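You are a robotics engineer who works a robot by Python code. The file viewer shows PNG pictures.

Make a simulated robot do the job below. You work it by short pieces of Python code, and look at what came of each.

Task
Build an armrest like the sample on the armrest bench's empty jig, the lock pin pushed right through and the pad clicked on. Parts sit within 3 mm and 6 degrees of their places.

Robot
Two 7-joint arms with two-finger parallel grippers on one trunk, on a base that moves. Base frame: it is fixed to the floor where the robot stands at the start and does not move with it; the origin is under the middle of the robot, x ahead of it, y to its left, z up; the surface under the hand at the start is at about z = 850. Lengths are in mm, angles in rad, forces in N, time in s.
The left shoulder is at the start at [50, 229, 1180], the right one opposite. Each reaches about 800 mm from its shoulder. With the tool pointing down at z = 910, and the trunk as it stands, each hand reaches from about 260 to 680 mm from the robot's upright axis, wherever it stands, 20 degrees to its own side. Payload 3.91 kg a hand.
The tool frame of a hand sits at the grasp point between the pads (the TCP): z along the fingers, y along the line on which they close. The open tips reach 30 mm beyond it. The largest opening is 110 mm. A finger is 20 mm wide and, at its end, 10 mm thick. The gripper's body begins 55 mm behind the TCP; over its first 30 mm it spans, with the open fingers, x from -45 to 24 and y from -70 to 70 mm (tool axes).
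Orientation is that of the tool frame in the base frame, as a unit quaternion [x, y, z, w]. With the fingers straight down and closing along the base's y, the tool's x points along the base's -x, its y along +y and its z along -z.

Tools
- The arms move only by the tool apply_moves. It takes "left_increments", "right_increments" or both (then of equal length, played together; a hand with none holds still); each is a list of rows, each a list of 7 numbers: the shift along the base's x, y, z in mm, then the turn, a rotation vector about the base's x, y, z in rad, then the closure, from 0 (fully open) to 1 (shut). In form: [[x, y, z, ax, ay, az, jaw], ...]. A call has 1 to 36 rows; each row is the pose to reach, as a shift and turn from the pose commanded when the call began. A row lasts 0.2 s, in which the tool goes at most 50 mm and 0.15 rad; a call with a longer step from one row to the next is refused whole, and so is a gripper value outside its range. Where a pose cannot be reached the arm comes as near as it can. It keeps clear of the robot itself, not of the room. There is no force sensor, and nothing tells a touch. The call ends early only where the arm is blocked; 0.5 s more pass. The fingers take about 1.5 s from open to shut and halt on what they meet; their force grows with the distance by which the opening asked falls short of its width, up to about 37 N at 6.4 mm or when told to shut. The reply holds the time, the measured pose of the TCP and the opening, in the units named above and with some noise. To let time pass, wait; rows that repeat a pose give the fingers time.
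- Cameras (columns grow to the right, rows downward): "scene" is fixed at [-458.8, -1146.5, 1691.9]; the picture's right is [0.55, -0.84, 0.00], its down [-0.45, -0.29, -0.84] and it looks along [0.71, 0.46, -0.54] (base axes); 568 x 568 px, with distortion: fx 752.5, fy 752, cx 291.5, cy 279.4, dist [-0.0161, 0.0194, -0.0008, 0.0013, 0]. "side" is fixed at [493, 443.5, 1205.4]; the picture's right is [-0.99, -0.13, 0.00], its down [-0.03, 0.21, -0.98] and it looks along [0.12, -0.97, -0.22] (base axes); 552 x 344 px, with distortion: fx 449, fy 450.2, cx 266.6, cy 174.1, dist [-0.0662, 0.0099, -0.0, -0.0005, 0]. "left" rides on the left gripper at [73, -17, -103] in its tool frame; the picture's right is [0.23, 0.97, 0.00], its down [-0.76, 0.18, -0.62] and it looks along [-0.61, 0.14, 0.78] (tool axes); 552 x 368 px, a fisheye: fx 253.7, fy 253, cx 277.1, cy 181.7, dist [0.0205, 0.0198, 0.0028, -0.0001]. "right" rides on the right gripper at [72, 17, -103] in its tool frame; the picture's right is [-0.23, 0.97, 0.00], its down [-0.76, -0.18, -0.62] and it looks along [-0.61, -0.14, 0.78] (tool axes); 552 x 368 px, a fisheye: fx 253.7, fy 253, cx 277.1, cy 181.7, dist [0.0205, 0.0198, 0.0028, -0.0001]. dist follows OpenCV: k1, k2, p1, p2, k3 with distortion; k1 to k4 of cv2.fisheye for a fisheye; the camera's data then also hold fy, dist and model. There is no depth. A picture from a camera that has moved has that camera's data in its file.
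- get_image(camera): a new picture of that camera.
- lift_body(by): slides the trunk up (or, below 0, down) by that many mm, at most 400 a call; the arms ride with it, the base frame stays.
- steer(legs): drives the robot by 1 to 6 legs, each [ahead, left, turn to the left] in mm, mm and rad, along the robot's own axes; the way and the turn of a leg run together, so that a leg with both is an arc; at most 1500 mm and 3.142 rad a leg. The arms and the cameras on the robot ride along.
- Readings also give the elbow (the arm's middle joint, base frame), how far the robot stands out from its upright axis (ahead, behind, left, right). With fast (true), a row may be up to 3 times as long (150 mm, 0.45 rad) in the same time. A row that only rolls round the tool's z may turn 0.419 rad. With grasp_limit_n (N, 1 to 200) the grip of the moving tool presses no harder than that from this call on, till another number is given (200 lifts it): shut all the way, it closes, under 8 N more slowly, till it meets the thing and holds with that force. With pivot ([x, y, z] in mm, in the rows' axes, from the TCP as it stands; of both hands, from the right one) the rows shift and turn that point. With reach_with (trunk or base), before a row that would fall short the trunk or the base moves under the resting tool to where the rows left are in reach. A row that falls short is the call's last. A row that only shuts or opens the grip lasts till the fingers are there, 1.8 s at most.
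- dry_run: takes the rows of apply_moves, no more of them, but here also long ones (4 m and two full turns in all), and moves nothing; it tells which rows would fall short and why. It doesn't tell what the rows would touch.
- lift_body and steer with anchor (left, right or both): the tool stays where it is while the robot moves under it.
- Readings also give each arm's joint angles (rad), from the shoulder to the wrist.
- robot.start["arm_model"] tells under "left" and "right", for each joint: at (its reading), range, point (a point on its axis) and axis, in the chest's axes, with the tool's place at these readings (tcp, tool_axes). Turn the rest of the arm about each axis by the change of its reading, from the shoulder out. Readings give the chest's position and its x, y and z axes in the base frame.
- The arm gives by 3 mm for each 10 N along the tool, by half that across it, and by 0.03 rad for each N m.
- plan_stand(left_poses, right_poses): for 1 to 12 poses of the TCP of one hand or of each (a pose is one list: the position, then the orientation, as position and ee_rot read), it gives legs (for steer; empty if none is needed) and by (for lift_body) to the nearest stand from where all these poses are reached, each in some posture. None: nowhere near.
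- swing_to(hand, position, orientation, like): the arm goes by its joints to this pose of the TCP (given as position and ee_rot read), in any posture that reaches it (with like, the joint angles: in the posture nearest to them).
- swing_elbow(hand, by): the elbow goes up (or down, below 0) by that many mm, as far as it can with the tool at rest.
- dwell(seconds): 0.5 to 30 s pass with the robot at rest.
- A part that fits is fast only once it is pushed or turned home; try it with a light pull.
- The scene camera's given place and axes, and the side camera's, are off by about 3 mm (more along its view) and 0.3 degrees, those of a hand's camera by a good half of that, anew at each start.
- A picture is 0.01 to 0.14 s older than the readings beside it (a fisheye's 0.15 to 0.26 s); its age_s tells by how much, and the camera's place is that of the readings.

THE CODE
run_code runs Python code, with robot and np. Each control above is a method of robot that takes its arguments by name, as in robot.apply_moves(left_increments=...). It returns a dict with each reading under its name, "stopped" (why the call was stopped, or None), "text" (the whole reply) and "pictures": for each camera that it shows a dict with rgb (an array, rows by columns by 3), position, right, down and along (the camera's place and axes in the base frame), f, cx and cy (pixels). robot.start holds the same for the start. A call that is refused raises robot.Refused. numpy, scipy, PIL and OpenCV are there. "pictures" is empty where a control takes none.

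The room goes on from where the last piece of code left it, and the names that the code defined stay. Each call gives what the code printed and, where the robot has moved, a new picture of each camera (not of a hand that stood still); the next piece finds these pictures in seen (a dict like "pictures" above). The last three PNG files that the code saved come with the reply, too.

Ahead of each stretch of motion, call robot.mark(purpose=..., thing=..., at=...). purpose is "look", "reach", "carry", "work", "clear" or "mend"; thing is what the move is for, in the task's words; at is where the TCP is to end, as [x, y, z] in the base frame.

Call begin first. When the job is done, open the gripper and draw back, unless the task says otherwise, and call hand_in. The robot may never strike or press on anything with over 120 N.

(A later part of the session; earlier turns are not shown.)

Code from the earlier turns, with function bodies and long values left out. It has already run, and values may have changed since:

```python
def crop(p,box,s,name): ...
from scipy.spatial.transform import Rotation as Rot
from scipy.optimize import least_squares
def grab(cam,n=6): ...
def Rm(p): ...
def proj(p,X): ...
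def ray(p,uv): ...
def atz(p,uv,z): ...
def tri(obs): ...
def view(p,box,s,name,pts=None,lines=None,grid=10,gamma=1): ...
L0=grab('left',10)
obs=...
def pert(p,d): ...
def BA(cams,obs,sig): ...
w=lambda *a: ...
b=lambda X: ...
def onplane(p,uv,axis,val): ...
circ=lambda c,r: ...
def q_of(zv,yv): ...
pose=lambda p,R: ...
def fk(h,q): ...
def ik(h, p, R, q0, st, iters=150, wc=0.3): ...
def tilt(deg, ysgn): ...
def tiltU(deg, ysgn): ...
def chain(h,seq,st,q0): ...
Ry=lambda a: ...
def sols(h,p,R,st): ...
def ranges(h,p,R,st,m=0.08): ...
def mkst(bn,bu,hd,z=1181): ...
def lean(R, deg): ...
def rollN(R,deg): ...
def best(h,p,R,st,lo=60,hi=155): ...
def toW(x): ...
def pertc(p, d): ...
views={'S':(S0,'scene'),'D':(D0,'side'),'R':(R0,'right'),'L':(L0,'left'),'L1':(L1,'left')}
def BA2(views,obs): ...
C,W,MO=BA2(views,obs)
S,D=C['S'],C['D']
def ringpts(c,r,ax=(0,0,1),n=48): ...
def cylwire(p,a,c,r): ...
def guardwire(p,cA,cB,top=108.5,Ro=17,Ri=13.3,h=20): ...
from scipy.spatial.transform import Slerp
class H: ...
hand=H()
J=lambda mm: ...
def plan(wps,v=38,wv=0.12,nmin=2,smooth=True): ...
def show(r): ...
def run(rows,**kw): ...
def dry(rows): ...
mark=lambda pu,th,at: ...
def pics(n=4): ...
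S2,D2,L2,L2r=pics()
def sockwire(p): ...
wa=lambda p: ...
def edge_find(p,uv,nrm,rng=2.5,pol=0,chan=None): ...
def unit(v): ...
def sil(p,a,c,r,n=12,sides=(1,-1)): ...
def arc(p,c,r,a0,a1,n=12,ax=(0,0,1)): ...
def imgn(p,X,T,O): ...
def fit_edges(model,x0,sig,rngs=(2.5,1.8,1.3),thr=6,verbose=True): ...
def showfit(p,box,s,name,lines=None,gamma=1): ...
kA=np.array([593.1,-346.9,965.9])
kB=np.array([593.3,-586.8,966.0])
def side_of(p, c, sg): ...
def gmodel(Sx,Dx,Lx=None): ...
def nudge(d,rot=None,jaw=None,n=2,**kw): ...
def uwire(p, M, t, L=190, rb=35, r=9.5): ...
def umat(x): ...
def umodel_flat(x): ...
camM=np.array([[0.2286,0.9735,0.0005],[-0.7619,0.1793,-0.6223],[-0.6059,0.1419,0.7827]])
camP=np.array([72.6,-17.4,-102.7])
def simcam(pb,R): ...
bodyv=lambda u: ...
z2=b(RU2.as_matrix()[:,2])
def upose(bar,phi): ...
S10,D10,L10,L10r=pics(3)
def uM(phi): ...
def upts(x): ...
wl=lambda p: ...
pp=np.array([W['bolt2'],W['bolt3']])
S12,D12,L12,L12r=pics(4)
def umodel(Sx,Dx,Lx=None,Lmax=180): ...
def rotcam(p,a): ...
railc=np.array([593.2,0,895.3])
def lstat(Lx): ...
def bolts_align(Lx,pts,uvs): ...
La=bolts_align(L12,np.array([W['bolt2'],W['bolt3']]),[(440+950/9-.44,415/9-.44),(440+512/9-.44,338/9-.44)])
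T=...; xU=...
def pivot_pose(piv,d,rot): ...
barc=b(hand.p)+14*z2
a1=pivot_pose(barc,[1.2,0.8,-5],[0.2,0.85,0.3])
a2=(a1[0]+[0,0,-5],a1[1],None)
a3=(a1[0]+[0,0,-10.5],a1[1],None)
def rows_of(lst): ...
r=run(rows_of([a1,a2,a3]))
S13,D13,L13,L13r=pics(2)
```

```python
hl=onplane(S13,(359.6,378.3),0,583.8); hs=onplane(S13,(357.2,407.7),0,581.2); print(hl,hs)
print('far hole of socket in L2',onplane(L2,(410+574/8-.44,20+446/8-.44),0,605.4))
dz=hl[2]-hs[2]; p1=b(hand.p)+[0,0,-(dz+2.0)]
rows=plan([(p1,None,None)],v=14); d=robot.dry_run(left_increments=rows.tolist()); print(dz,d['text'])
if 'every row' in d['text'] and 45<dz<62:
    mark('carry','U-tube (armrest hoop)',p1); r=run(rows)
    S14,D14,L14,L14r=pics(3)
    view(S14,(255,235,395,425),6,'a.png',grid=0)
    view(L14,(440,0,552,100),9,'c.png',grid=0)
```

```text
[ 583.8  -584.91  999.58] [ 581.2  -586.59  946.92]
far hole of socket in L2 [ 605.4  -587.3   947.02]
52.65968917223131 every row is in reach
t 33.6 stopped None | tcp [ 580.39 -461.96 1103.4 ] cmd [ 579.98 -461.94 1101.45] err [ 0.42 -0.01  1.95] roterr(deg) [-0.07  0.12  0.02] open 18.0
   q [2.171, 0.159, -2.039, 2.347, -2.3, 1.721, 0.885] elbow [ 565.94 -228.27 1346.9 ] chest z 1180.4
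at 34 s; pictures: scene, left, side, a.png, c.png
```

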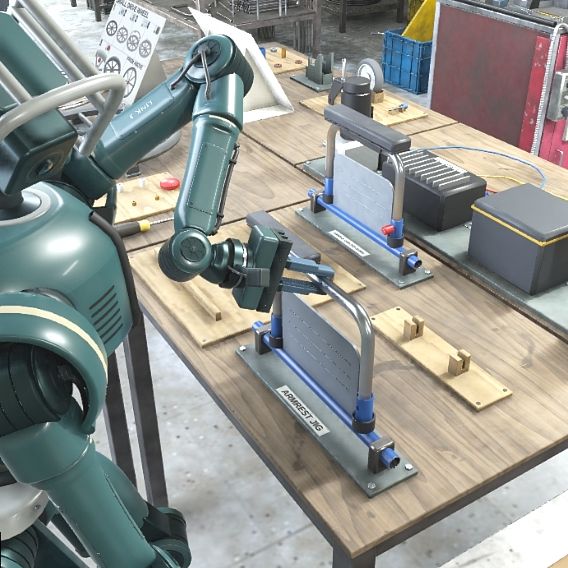

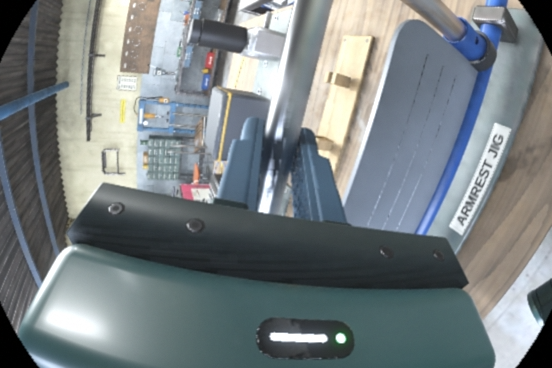

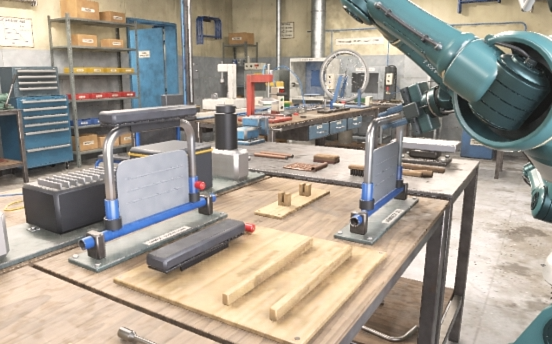

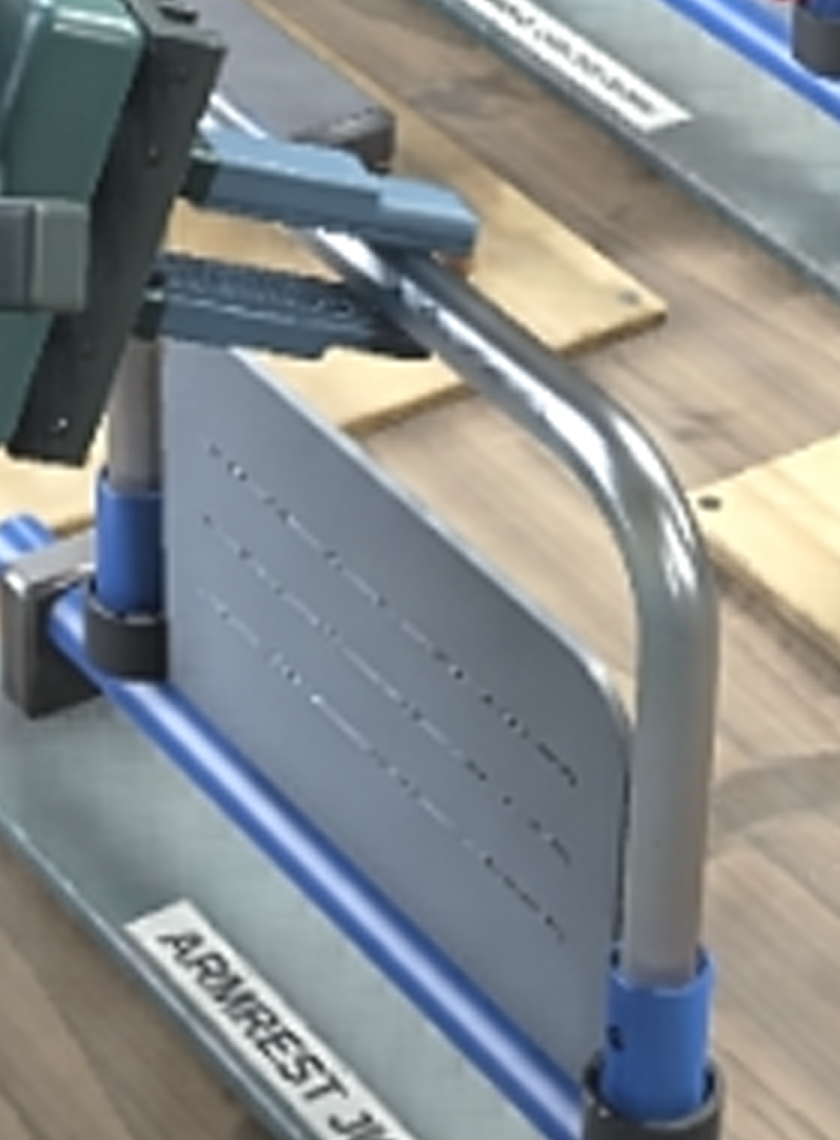

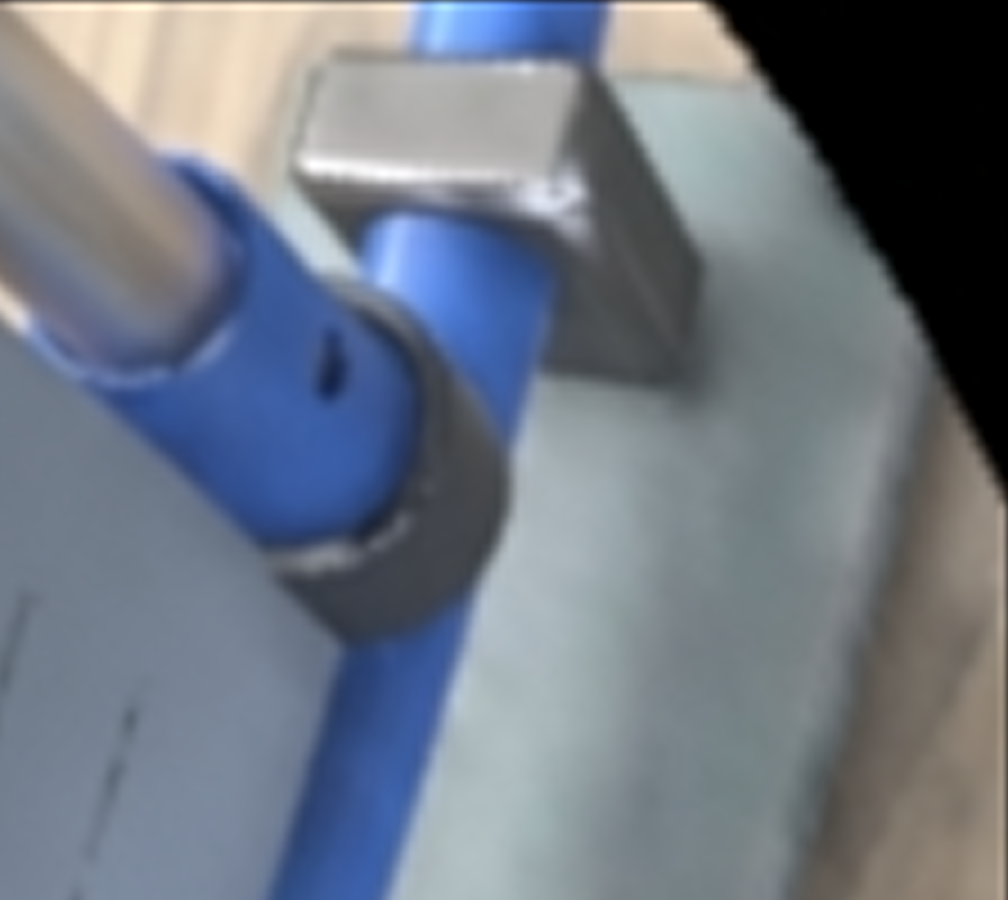

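```python
mark('work','U-tube (armrest hoop)',b(hand.p)+[0,0,-2.5])
r=nudge([0,0,-2.5],n=2)
S15,D15,L15,L15r=pics(3)
def ufull(p,c,rb=32,r=9.5):
    # outline of the B-side bend, leg and bar
    t=np.linspace(0,np.pi/2,14); out=[]
    for s in(1,-1):
        P=np.r_[[[0,s*20,0]],np.c_[0*t,s*(120-rb+rb*np.sin(t)),-rb+rb*np.cos(t)],[[0,s*120,-125]]]+c
        Tn=np.gradient(P,axis=0); v=P-b(p['position']); o=np.cross(Tn,v); o/=np.linalg.norm(o,axis=1)[:,None]
        out+=[w(P+r*o),w(P-r*o)]
    return out
view(S15,(290,260,390,400),8,'a.png',lines=ufull(S15,np.array([593.2,-466.8,1097])),grid=0)
view(S,(320,110,420,225),9,'b.png',lines=ufull(S,np.array([972,-68.2,1097])),grid=0)
view(D,(90,100,210,200),9,'c.png',lines=ufull(D,np.array([972,-68.2,1097])),grid=0)
```

```text
t 34.2 stopped None | tcp [ 580.13 -463.29 1102.7 ] cmd [ 579.98 -461.94 1098.95] err [ 0.15 -1.35  3.75] roterr(deg) [-0.14 -0.07 -0.11] open 18.0
   q [2.169, 0.154, -2.04, 2.347, -2.302, 1.726, 0.888] elbow [ 568.29 -230.26 1347.2 ] chest z 1179.9
at 34 s; pictures: scene, side, a.png, b.png, c.png
```

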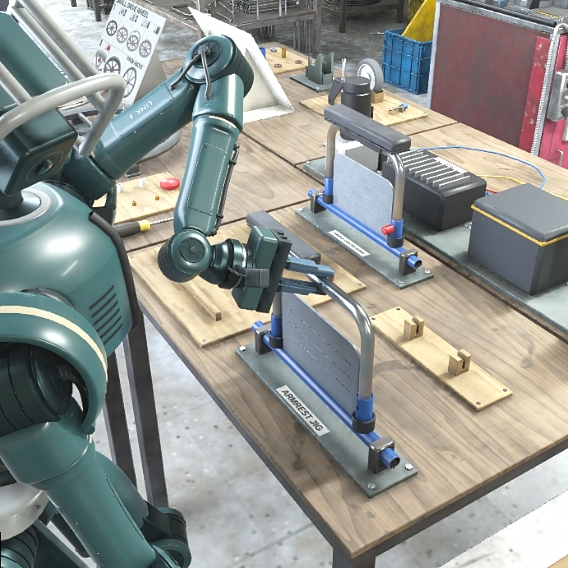

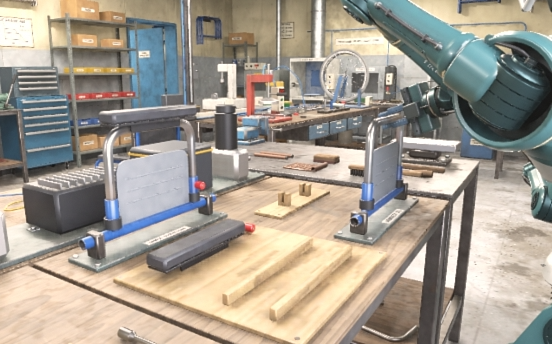

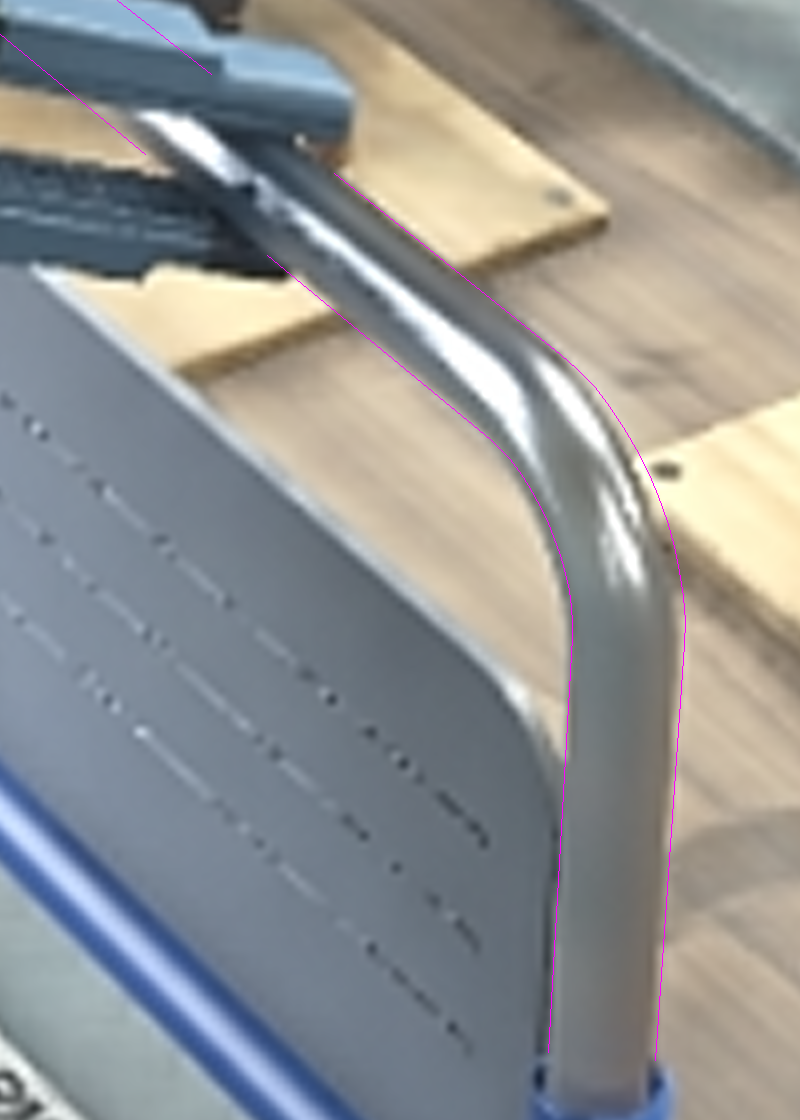

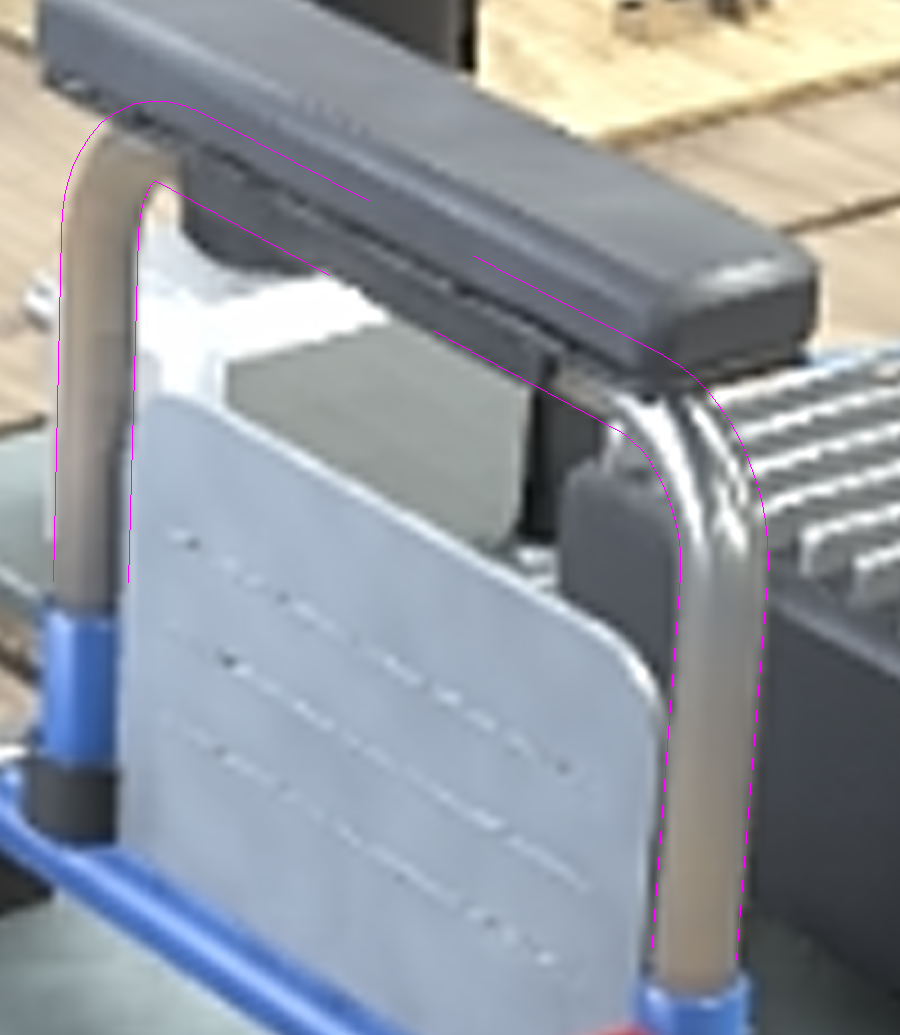

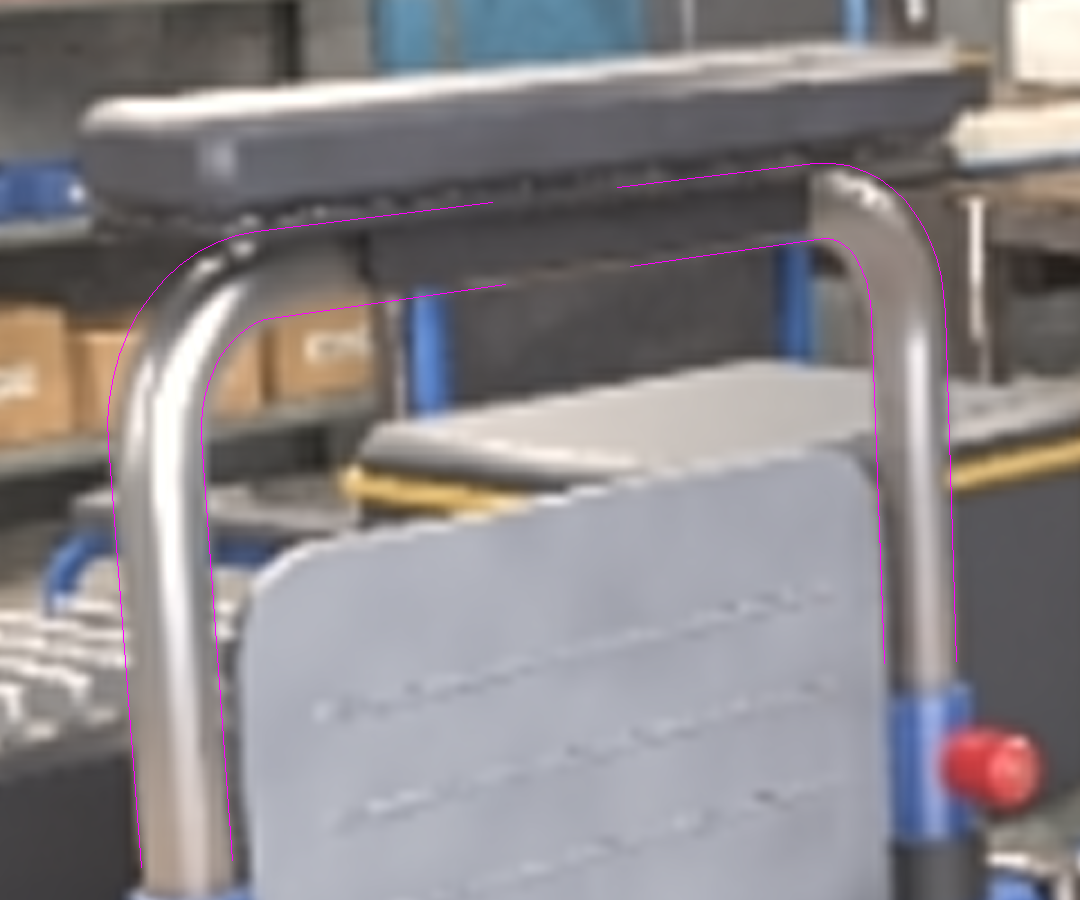

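```python
RC=(1,-1,0)
def knobmodel(cs):
    def m(x):
        n0,u0,z0,r,Lk=x; a=np.array([n0,u0,z0]); c=a+[Lk,0,0]; out=[]
        for p in cs:
            out.append((p,sil(p,a+[4,0,0],c-[4,0,0],r,8,(1,)),-1,RC)); out.append((p,sil(p,a+[4,0,0],c-[4,0,0],r,8,(-1,)),-1,RC))
            out.append((p,arc(p,a,r-1,130,230,8,ax=(1,0,0)),-1,RC))
            if p is not D: out.append((p,arc(p,c,r-0.5,-50,50,8,ax=(1,0,0)),-1,RC))
        return out
    return m
xk=fit_edges(knobmodel([S,C['L1'],D]),[783.3,-166.5,877,9.5,22],[4,4,4,1,3],rngs=(2,1.5,1.2))
def pinwire(p,a,d=(1,0,0),r=9.3,Lk=22,Ls=27,rs=2.5):
    a=np.array(a,float); d=unit(d); return cylwire(p,a,a+d*Lk,r)+cylwire(p,a+d*Lk,a+d*(Lk+Ls),rs)
showfit(S,(300,260,345,292),22,'a.png',lines=pinwire(S,xk[:3],r=xk[3],Lk=xk[4]))
view(L10,(155,52,220,92),16,'b.png',lines=pinwire(L10,xk[:3],r=xk[3],Lk=xk[4]),grid=0)
view(L10,(25,20,95,75),14,'c.png',grid=0)
```

```text
x [ 785.24 -167.22  877.47    8.82   18.67] sd [0.43 0.21 0.16 0.12 0.52] 
 res [(-0.08, 8), (-0.19, 8), (-0.01, 8), (-0.13, 8), (0.19, 8), (0.3, 8), (-0.23, 8), (0.11, 8), (-0.16, 8), (-0.05, 8), (0.57, 5)]
at 34 s; pictures: a.png, b.png, c.png
```

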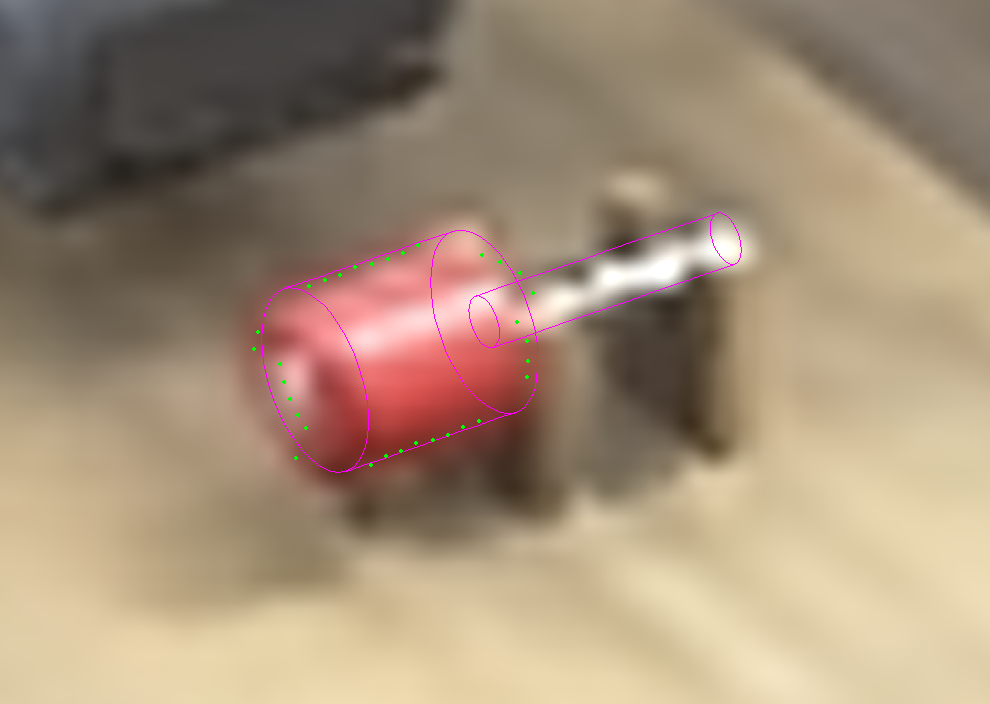

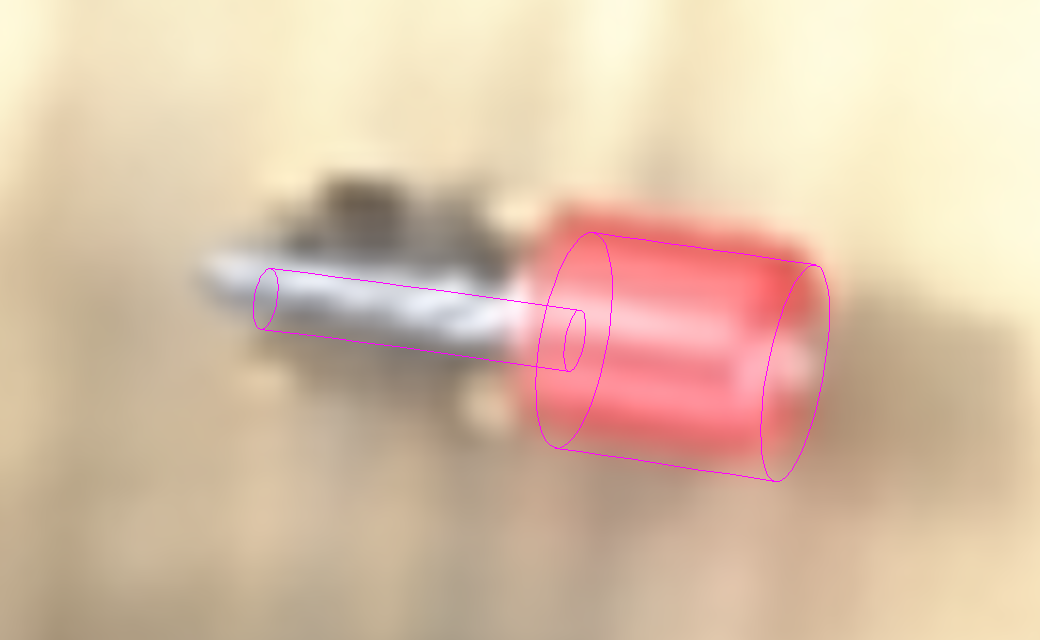

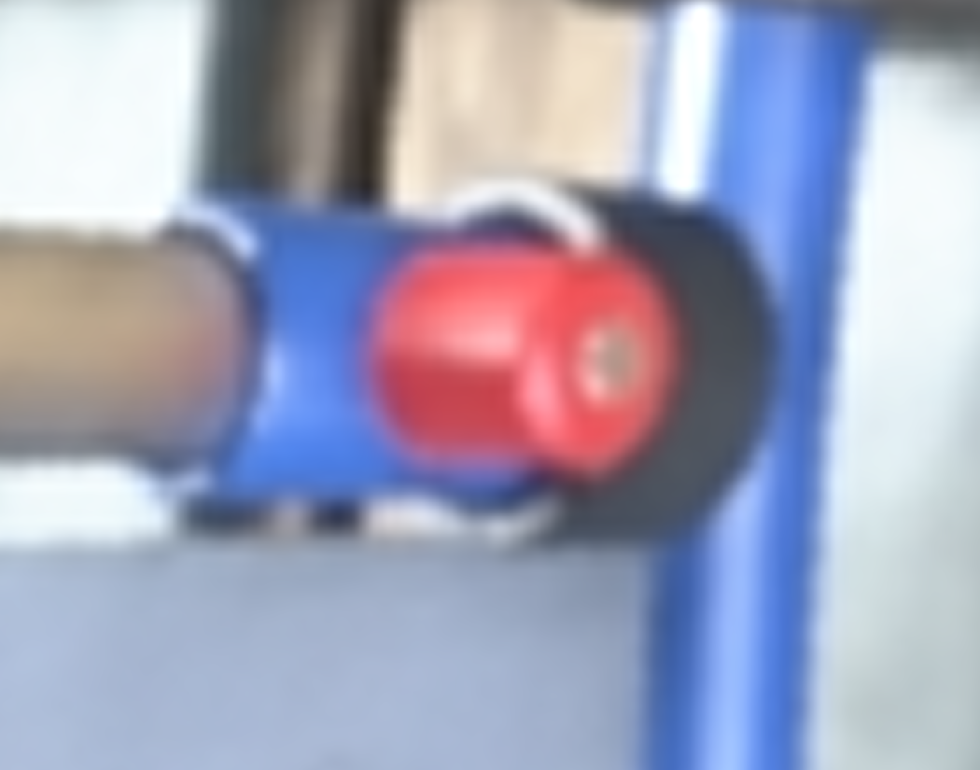

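```python
def boxpts(x,y,z,n=4): return np.array(np.meshgrid(np.linspace(*x,n),np.linspace(*y,n),np.linspace(*z,n))).reshape(3,-1).T
def handpts(j):
    o=55*(1-j); P=[]
    for s in(1,-1): P+=[boxpts((-10,10),(s*o,s*(o+10)),(0,30),3),boxpts((-10,10),(s*o,s*(o+17)),(-55,0),4)]
    P+=[boxpts((-45,24),(-70,70),(-85,-55),6),boxpts((-45,35),(-70,70),(-105,-85),5),boxpts((-45,45),(-45,45),(-230,-105),5),boxpts((55,97),(-40,5),(-135,-92),3)]
    return np.vstack(P)
def dcap(P,a,c,r):
    a=np.array(a,float);c=np.array(c,float); t=np.clip((P-a)@(c-a)/((c-a)@(c-a)),0,1); return np.linalg.norm(P-a-t[:,None]*(c-a),axis=1)-r
def dbox(P,lo,hi): return np.linalg.norm(np.maximum(np.maximum(np.array(lo)-P,P-np.array(hi)),0),axis=1)
OBS={'bar':lambda P:dcap(P,(593,-560,1097),(593,-373,1097),9.5),'legA':lambda P:dcap(P,(593,-347,900),(593,-347,1085),12),'legB':lambda P:dcap(P,(593,-587,900),(593,-587,1085),12),
'panel':lambda P:dbox(P,(590,-572,900),(596,-362,1037)),'rail':lambda P:dbox(P,(573,-660,850),(613,-272,917)),'table':lambda P:dbox(P,(465,-1500,780),(1200,600,860)),
'pad':lambda P:dbox(P,(780,-130,860),(826,101,900)),'slats':lambda P:dbox(P,(550,-185,860),(655,120,880)),'sample':lambda P:dbox(P,(940,-270,860),(1000,130,1136)),'stand':lambda P:dbox(P,(820,-540,860),(865,-395,895))}
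def clear(rows,skip=(),extra=None):
    out={}; prev=np.r_[np.zeros(6),hand.j]
    for i,row in enumerate(rows):
        for f in(0.5,1):
            x=prev*(1-f)+np.array(row)*f; R=Rot.from_rotvec(x[3:6])*hand.R
            hp=handpts(x[6]); hp=hp if extra is None else np.r_[hp,extra]
            P=b(R.apply(hp)+hand.p+x[:3])
            for k,fn in OBS.items():
                if k in skip: continue
                d=fn(P).min()
                if d<out.get(k,(60,0))[0]: out[k]=(round(float(d),1),i)
        prev=np.array(row)
    print('clearances',out)
st=(17.5,-393.6,-0.8226,1180.)
for t in(35,40,45,50):
    print(t,[ (round(float(best('left',p,R,st)[0]),2),best('left',p,R,st)[1]) for p,R in[((774.5,-167.2,892),tiltU(t,-1)),((740,-167.2,927),tiltU(t,-1)),((510,-587,961),tiltU(t,-1)),((552,-587,961),tiltU(t,-1))]])
RP=tiltU(45,-1); zp=b(RP.as_matrix()[:,2]); ppk=np.array([774.5,-167.2,892]); ppre=ppk-45*zp
p0=b(hand.p); back=p0-38*z2+[0,0,3]
Rmid=tiltU(35,-1); sl=Slerp([0,1],Rot.concatenate([hand.R,Rmid]))
hj=hand.j; hand.j=J(40)
rows=plan([(back,None,None),((560,-400,1170),sl(0.3),None),((630,-260,1150),sl(0.7),None),((700,-180,1030),Rmid,J(34)),(ppre,RP,J(34))],v=42)
clear(rows); dry(rows); hand.j=hj
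```

```text
35 [(0.31, np.float64(80.0)), (0.3, np.float64(72.0)), (0.19, np.float64(100.0)), (0.24, np.float64(100.0))]
40 [(0.27, np.float64(104.0)), (0.23, np.float64(80.0)), (0.14, np.float64(104.0)), (0.21, np.float64(104.0))]
45 [(0.12, np.float64(108.0)), (0.16, np.float64(100.0)), (0.11, np.float64(104.0)), (0.18, np.float64(104.0))]
50 [(-0.03, np.float64(104.0)), (0.01, np.float64(104.0)), (0.06, np.float64(104.0)), (0.14, np.float64(108.0))]
clearances {'bar': (7.2, 0), 'panel': (27.4, 0), 'legA': (27.3, 8), 'pad': (16.7, 19), 'table': (35.5, 19), 'slats': (53.6, 19)}
20 rows: every row is in reach
at 34 s; pictures: scene, side
```

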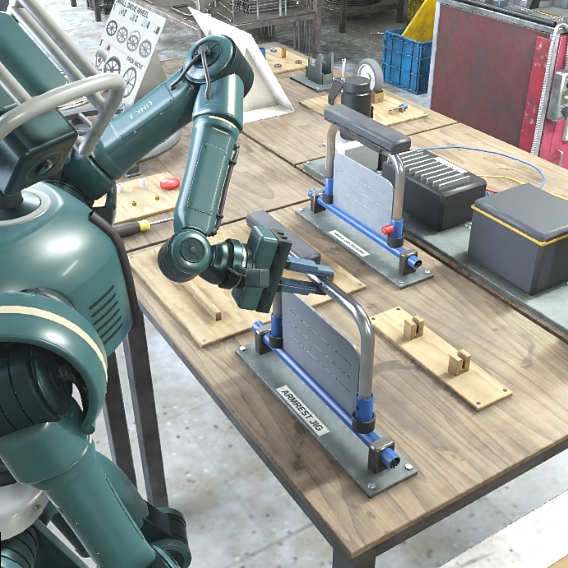

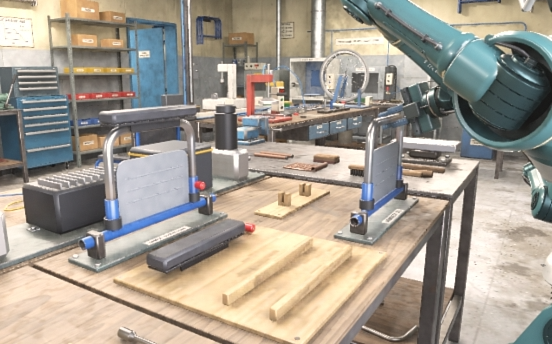

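```python
RP=tiltU(42,-1); zp=b(RP.as_matrix()[:,2]); ppk=np.array([775.5,-167.2,893]); ppre=ppk-42*zp
hole=np.array([581.2,-586.8,947.0])
# TCP when the knob's front touches the socket
phome=hole+(ppk-np.array([804.5,-167.2,877.4])); print(phome)
way1=[((560,-400,1170),sl(0.3),None),((630,-260,1150),sl(0.7),None),((700,-180,1030),Rmid,J(34)),(ppre,RP,J(34))]
pstart=phome-[38,0,0]
way2=[(ppk+[-6,0,35],None,None),((640,-190,985),None,None),((520,-290,990),None,None),((500,-480,975),None,None),(pstart,None,None)]
seq=[(back,hand.R,None)]+way1+[(ppk,RP,None)]+[(p,RP,j) for p,_,j in way2]+[(phome+[5,0,0],RP,None)]
dry(rows_of(seq))
sv=(hand.p,hand.R,hand.j); hand.p=w(ppk);hand.R=RP;hand.j=J(18)
rr=plan(way2+[(phome,None,None)],v=42); clear(rr); hand.p,hand.R,hand.j=sv
```

```text
[ 552.2 -586.8  962.6]
12 rows: left hand would fall short: row 8, 9, 10, 11 (row 8: joint 4 at its end (1 is at the shoulder); short by 24.0 mm and 0.0 rad; another posture of the arm reaches the last pose; with reach_with the robot looks for a place from which the rows are in reach)
clearances {'table': (15.3, 0), 'pad': (13.4, 0), 'slats': (59.8, 0), 'legA': (40.5, 10), 'rail': (18.5, 18), 'panel': (10.3, 18), 'legB': (3.9, 18), 'bar': (20.8, 18)}
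at 34 s; pictures: scene, side
```

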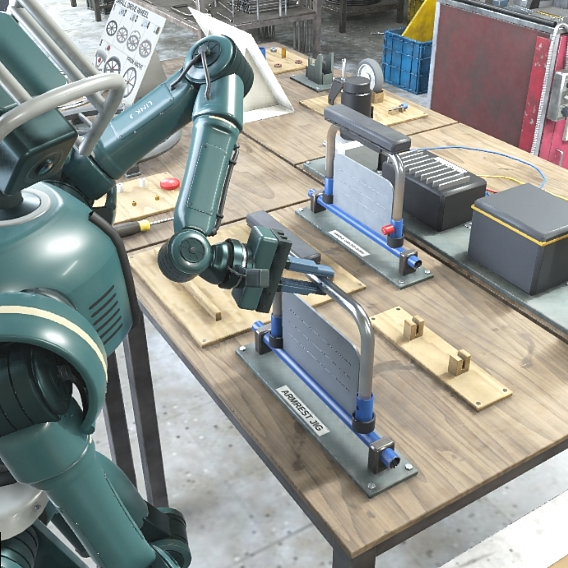

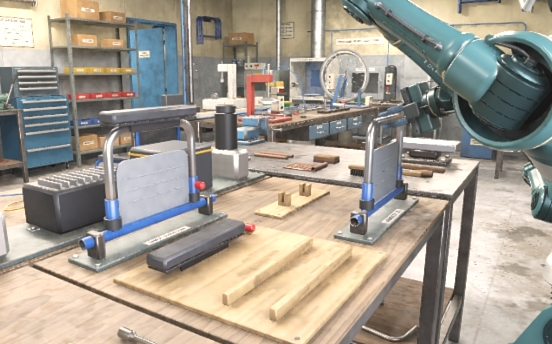

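```python
way2=[(ppk+[-3,0,35],RP,None),((700,-230,1090),tiltU(22,-1),None),((600,-410,1170),tiltU(12,-1),None),((505,-545,1125),tiltU(22,-1),None),((498,-584,1005),tiltU(40,-1),None),(pstart,RP,None)]
seq=[(back,hand.R,None)]+way1+[(ppk,RP,None)]+way2+[(phome+[5,0,0],RP,None)]
dry(rows_of(seq))
sv=(hand.p,hand.R,hand.j); hand.p=w(ppk);hand.R=RP;hand.j=J(18)
pinpts=RP.inv().apply(w(np.array([[n_,-167.2,877.4] for n_ in(785,805,820,835)])-ppk))
rr=plan(way2,v=42); clear(rr,extra=pinpts); print(len(rr)); hand.p,hand.R,hand.j=sv
```

```text
13 rows: every row is in reach
clearances {'table': (15.5, 0), 'pad': (13.4, 0), 'legA': (43.7, 9), 'bar': (9.3, 13), 'legB': (7.3, 19), 'panel': (22.0, 19), 'rail': (30.0, 19)}
20
at 34 s; pictures: scene, side
```

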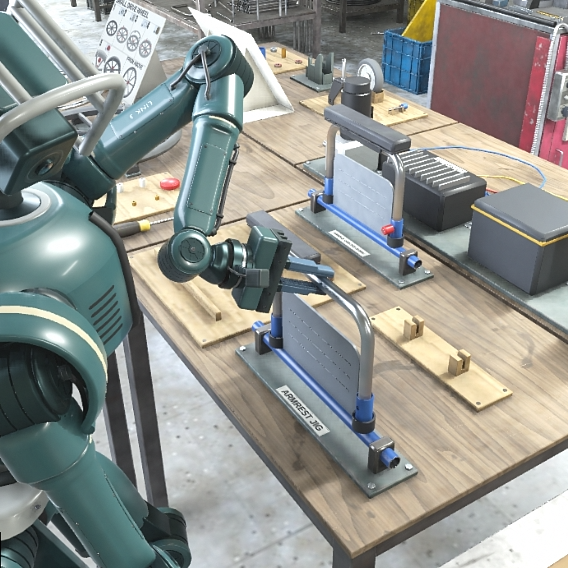

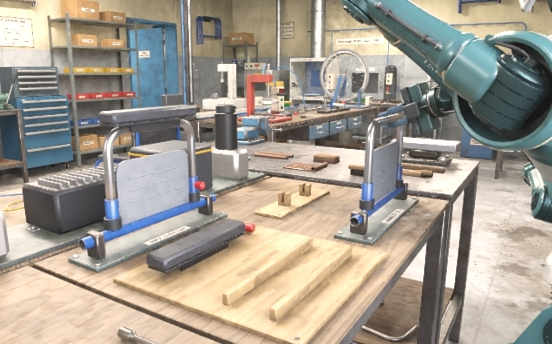

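```python
p0=b(hand.p); mark('clear','U-tube (armrest hoop)',back)
rows=rows_of([(p0+[0,0,3.5],None,J(30)),(p0+[0,0,3.5],None,J(40)),(p0+[0,0,3.5]-16*z2,None,J(42)),(back,None,J(42))])
r=run(rows)
rows=plan(way1,v=42); clear(rows); d=robot.dry_run(left_increments=rows.tolist()); print(d['text'])
if 'every row' in d['text'] and r['left_opening']>35:
    mark('reach','lock pin',ppre); r=run(rows); r=robot.dwell(seconds=0.5); show(r)
    S16,D16,L16,L16r=pics(3)
    view(L16,(200,40,360,200),6,'a.png',lines=pinwire(L16,[784,-167.2,877.4],r=9.2,Lk=20.5,Ls=30),grid=20)
```

```text
t 35.9 stopped None | tcp [ 544.79 -451.42 1114.3 ] cmd [ 545.48 -452.11 1114.51] err [-0.69  0.69 -0.21] roterr(deg) [-0.04  0.05 -0.13] open 41.7
   q [2.257, 0.086, -1.976, 2.424, -2.159, 1.765, 0.984] elbow [ 546.35 -242.61 1374.4 ] chest z 1180.4
clearances {'bar': (17.0, 1), 'panel': (49.8, 0), 'legA': (26.6, 7), 'pad': (14.3, 18), 'table': (35.2, 18), 'slats': (59.3, 18)}
every row is in reach
t 40.1 stopped None | tcp [ 748.52 -167.81  923.9 ] cmd [ 747.4  -167.2   924.21] err [ 1.12 -0.61 -0.31] roterr(deg) [ 0.02 -0.03 -0.08] open 33.8
   q [1.737, 1.344, -2.168, 2.145, -2.59, 1.058, 1.585] elbow [ 507.13   86.16 1180.4 ] chest z 1177.9
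t 40.6 stopped None | tcp [ 748.11 -167.89  923.9 ] cmd [ 747.4  -167.2   924.21] err [ 0.72 -0.69 -0.31] roterr(deg) [ 0.1   0.14 -0.02] open 33.8
   q [1.737, 1.344, -2.168, 2.145, -2.59, 1.058, 1.585] elbow [ 507.13   86.16 1180.4 ] chest z 1177.9
at 41 s; pictures: scene, left, side, a.png
```

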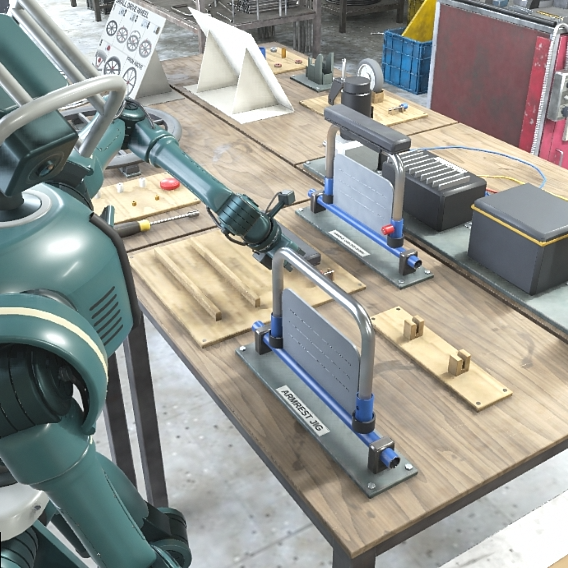

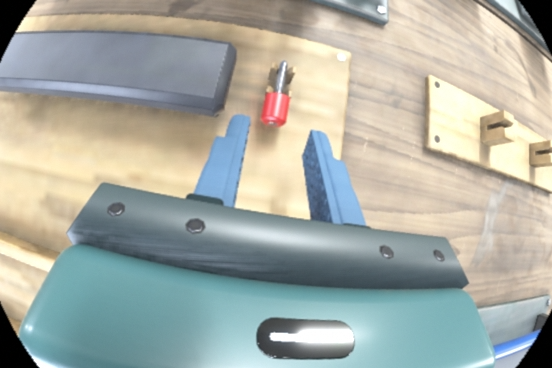

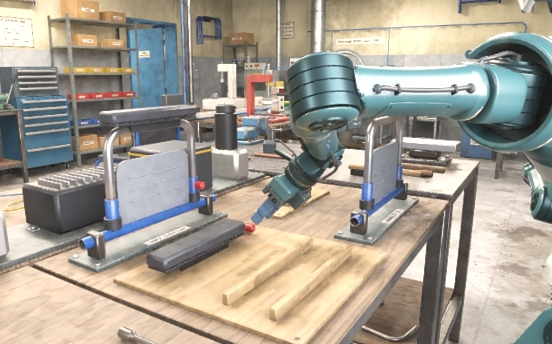

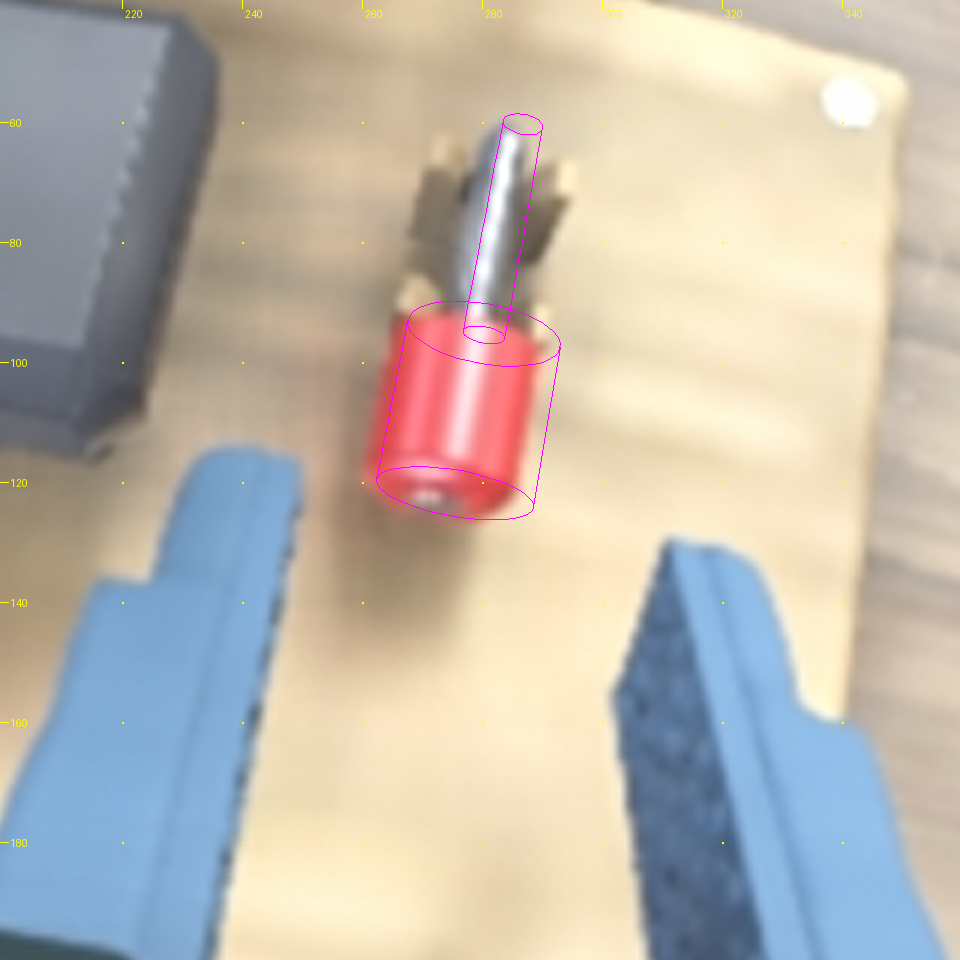

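```python
def toolcam(mo):
    q=dict(L0); q['position']=camP.copy(); q['right'],q['down'],q['along']=camM; return pertc(q,mo)
tc=toolcam(MO['left'])
print(proj(tc,[[10,-16.9,30],[10,16.9,30],[-10,16.9,30]]),'seen (249.6,116.6) (310.7,129.7) (301.6,155.4)')
print('screw b3',proj(L16,W['b3']),'seen',(200+849/6-.42,40+101/6-.42))
view(L0,(340,135,400,200),14,'a.png',grid=5)
view(L0,(145,92,205,150),14,'b.png',grid=5)
view(L16,(360,0,500,160),6,'c.png')
print(proj(tc,[[10,-54.9,30],[-10,-54.9,30],[10,54.9,30],[-10,54.9,30]]))
```

```text
[[254.08 116.63]
 [311.05 128.71]
 [301.63 156.41]] seen (249.6,116.6) (310.7,129.7) (301.6,155.4)
screw b3 [[343.36  57.5 ]] seen (341.08, 56.41333333333333)
[[189.44 105.26]
 [187.87 135.11]
 [368.23 142.83]
 [356.07 167.99]]
at 41 s; pictures: a.png, b.png, c.png
```

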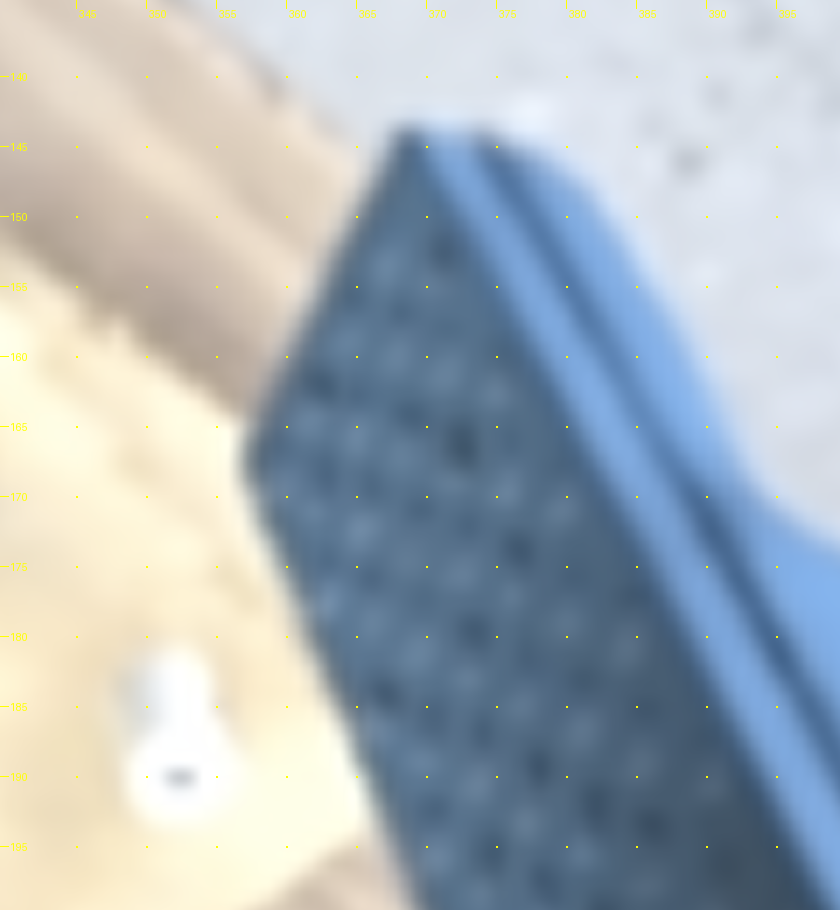

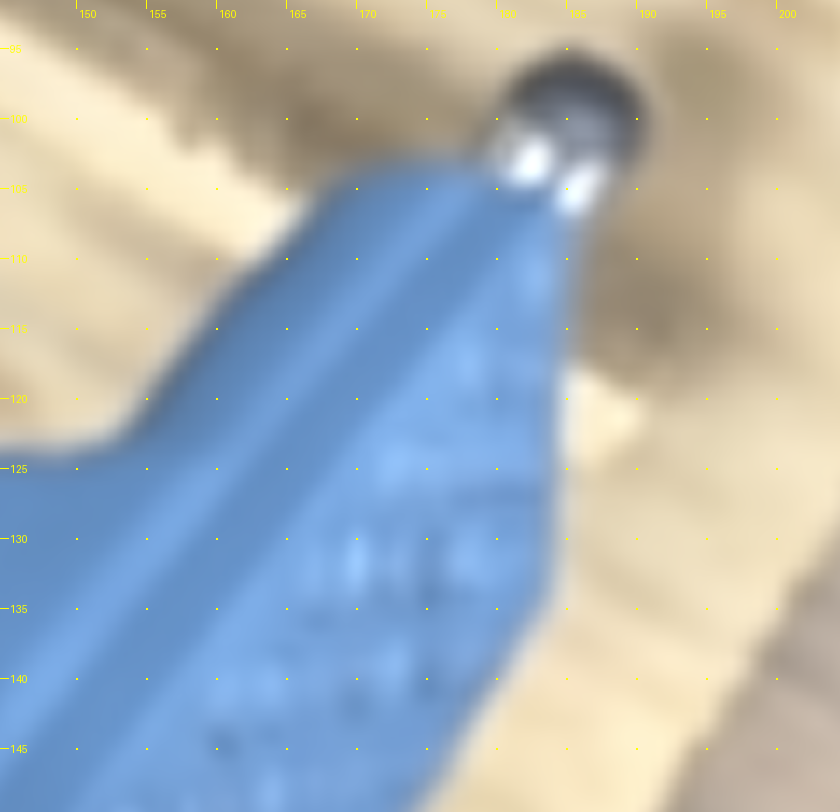

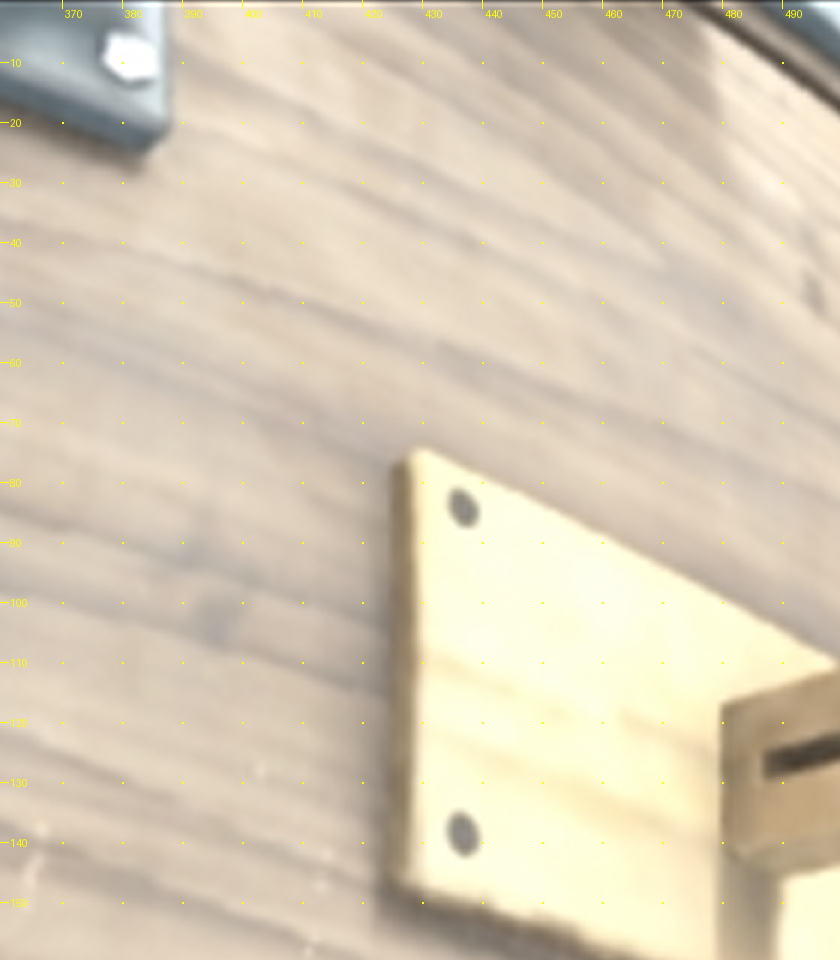

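```python
views['L16']=(L16r,'left'); views['L12']=(L12r,'left')
obs['b3']['L16']=(341.1,56.4); obs['gs1']['L16']=(436.7,138.5)
obs['bolt2']['L12']=(545.1,45.7); obs['bolt3']['L12']=(496.4,37.1)
fing=[((10,1,54.9),(368.2,143.5)),((-10,1,54.9),(356.6,167.3)),((-10,-1,54.9),(183.7,134.6)),((10,-1,54.9),(185.3,106)),((10,-1,16.9),(249.6,116.6)),((10,1,16.9),(310.7,129.7)),((-10,1,16.9),(301.6,155.4))]
def BA3(views,obs):
    names=[k for k in obs if len(obs[k])>1 and k not in('tip','sA')]; vn=list(views); mn=['scene','side','left','right']
    sg={'scene':(3,0.004),'side':(3,0.004),'left':(1.4,0.0025),'right':(1.4,0.0025)}
    X0=np.array([W[k] for k in names]); hv=[v for v in vn if views[v][1] in('left','right')]; n0=24+6*len(hv)+3
    def cs(x):
        o={}
        for v in vn:
            d=x[6*mn.index(views[v][1]):][:6].copy()
            if v in hv: d=d+x[24+6*hv.index(v):][:6]
            o[v]=pertc(views[v][0],d)
        return o
    def f(x):
        c=cs(x); X=x[n0:].reshape(-1,3); r=[]
        for v in vn:
            idx=[i for i,k in enumerate(names) if v in obs[k]]
            if idx: r+=list(((proj(c[v],X[idx])-np.array([obs[names[i]][v] for i in idx]))/0.3).ravel())
        e=x[n0-3:n0]; tc=toolcam(x[12:18])
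        r+=list(((proj(tc,[[a[0]*(1+e[0]/10),a[1]*(a[2]+e[1]),30+e[2]] for a,_ in fing])-np.array([u for _,u in fing]))/0.6).ravel())+list(e/[1,2,0.7])
        for i,m in enumerate(mn): r+=list(x[6*i:6*i+3]/sg[m][0])+list(x[6*i+3:6*i+6]/sg[m][1])
        for i in range(len(hv)): r+=list(x[24+6*i:][:3]/0.6)+list(x[24+6*i+3:][:3]/0.0012)
        return np.array(r)
    s=least_squares(f,np.r_[np.zeros(n0),X0.ravel()],x_scale='jac'); x=s.x; print('cost',s.cost,'finger',x[n0-3:n0])
    return cs(x),dict(zip(names,x[n0:].reshape(-1,3))),{m:x[6*i:6*i+6] for i,m in enumerate(mn)}
C3,W3,MO3=BA3(views,obs)
for c in MO3: print(c,MO3[c][:3],np.degrees(MO3[c][3:]))
for k in W3: print(k,b(W3[k]),b(W3[k]-W[k]))
print(proj(toolcam(MO3['left']),[[10,-18,30],[10,18,30],[-10,18,30]]))
```

```text
cost 43.53336314340408 finger [-0.5   1.27 -0.3 ]
scene [2.51 0.01 4.93] [-0.16  0.04  0.29]
side [ 0.09 -0.06  3.35] [-0.17 -0.16 -0.01]
left [0.6  2.2  0.94] [-0.16 -0.08  0.11]
right [ 1.16 -0.22 -1.74] [-0.23  0.14 -0.17]
sockA [ 594.03 -345.96  965.35] [ 0.55  0.86 -0.5 ]
sockB [ 594.06 -586.44  965.39] [ 0.75  0.06 -0.7 ]
bolt1 [ 559.02 -277.06  863.09] [ 0.34  1.04 -0.77]
bolt2 [ 559.99 -655.91  862.5 ] [ 0.93 -0.01 -1.24]
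bolt4 [ 628.15 -277.07  863.07] [ 0.63  1.1  -0.84]
endA [ 593.14 -272.58  894.68] [ 0.22  1.44 -0.57]
b1 [ 513.45 -215.95  859.95] [ 0.18  1.15 -0.74]
b2 [512.8  133.66 860.99] [ 0.01  1.78 -0.56]
h1 [ 557.09 -151.11  898.48] [ 0.27  1.35 -0.55]
h2 [556.48  89.38 899.24] [ 0.13  1.69 -0.49]
ringA [ 843.16 -345.62  890.89] [ 1.42  0.89 -0.8 ]
ringB [ 844.36 -587.31  890.46] [ 1.63  0.09 -0.95]
gs1 [ 814.05 -327.07  859.36] [ 1.25  0.63 -0.65]
gs2 [ 814.68 -607.19  859.6 ] [ 1.7   0.04 -1.08]
sB [ 973.06 -189.96  964.57] [ 1.82  1.16 -0.22]
sknob [ 942.04 -187.52  946.01] [ 1.71  1.13 -0.29]
padA [781.48 102.75 876.32] [ 1.04  2.09 -0.26]
padB [ 782.16 -127.77  876.59] [ 1.34  1.68 -0.51]
chA [790.16  57.69 861.09] [ 1.11  1.94 -0.4 ]
chB [790.28 -82.93 861.1 ] [ 1.17  1.49 -0.58]
knob [ 784.5  -165.22  876.36] [ 1.17  1.26 -0.59]
bolt3 [ 627.9  -656.67  863.59] [ 0.64 -0.55 -0.51]
b3 [ 864.31 -216.45  859.82] [ 1.19  1.03 -0.52]
[[250.16 115.84]
 [310.81 128.63]
 [301.4  156.28]]
at 41 s; pictures: none, as the robot has not moved
```

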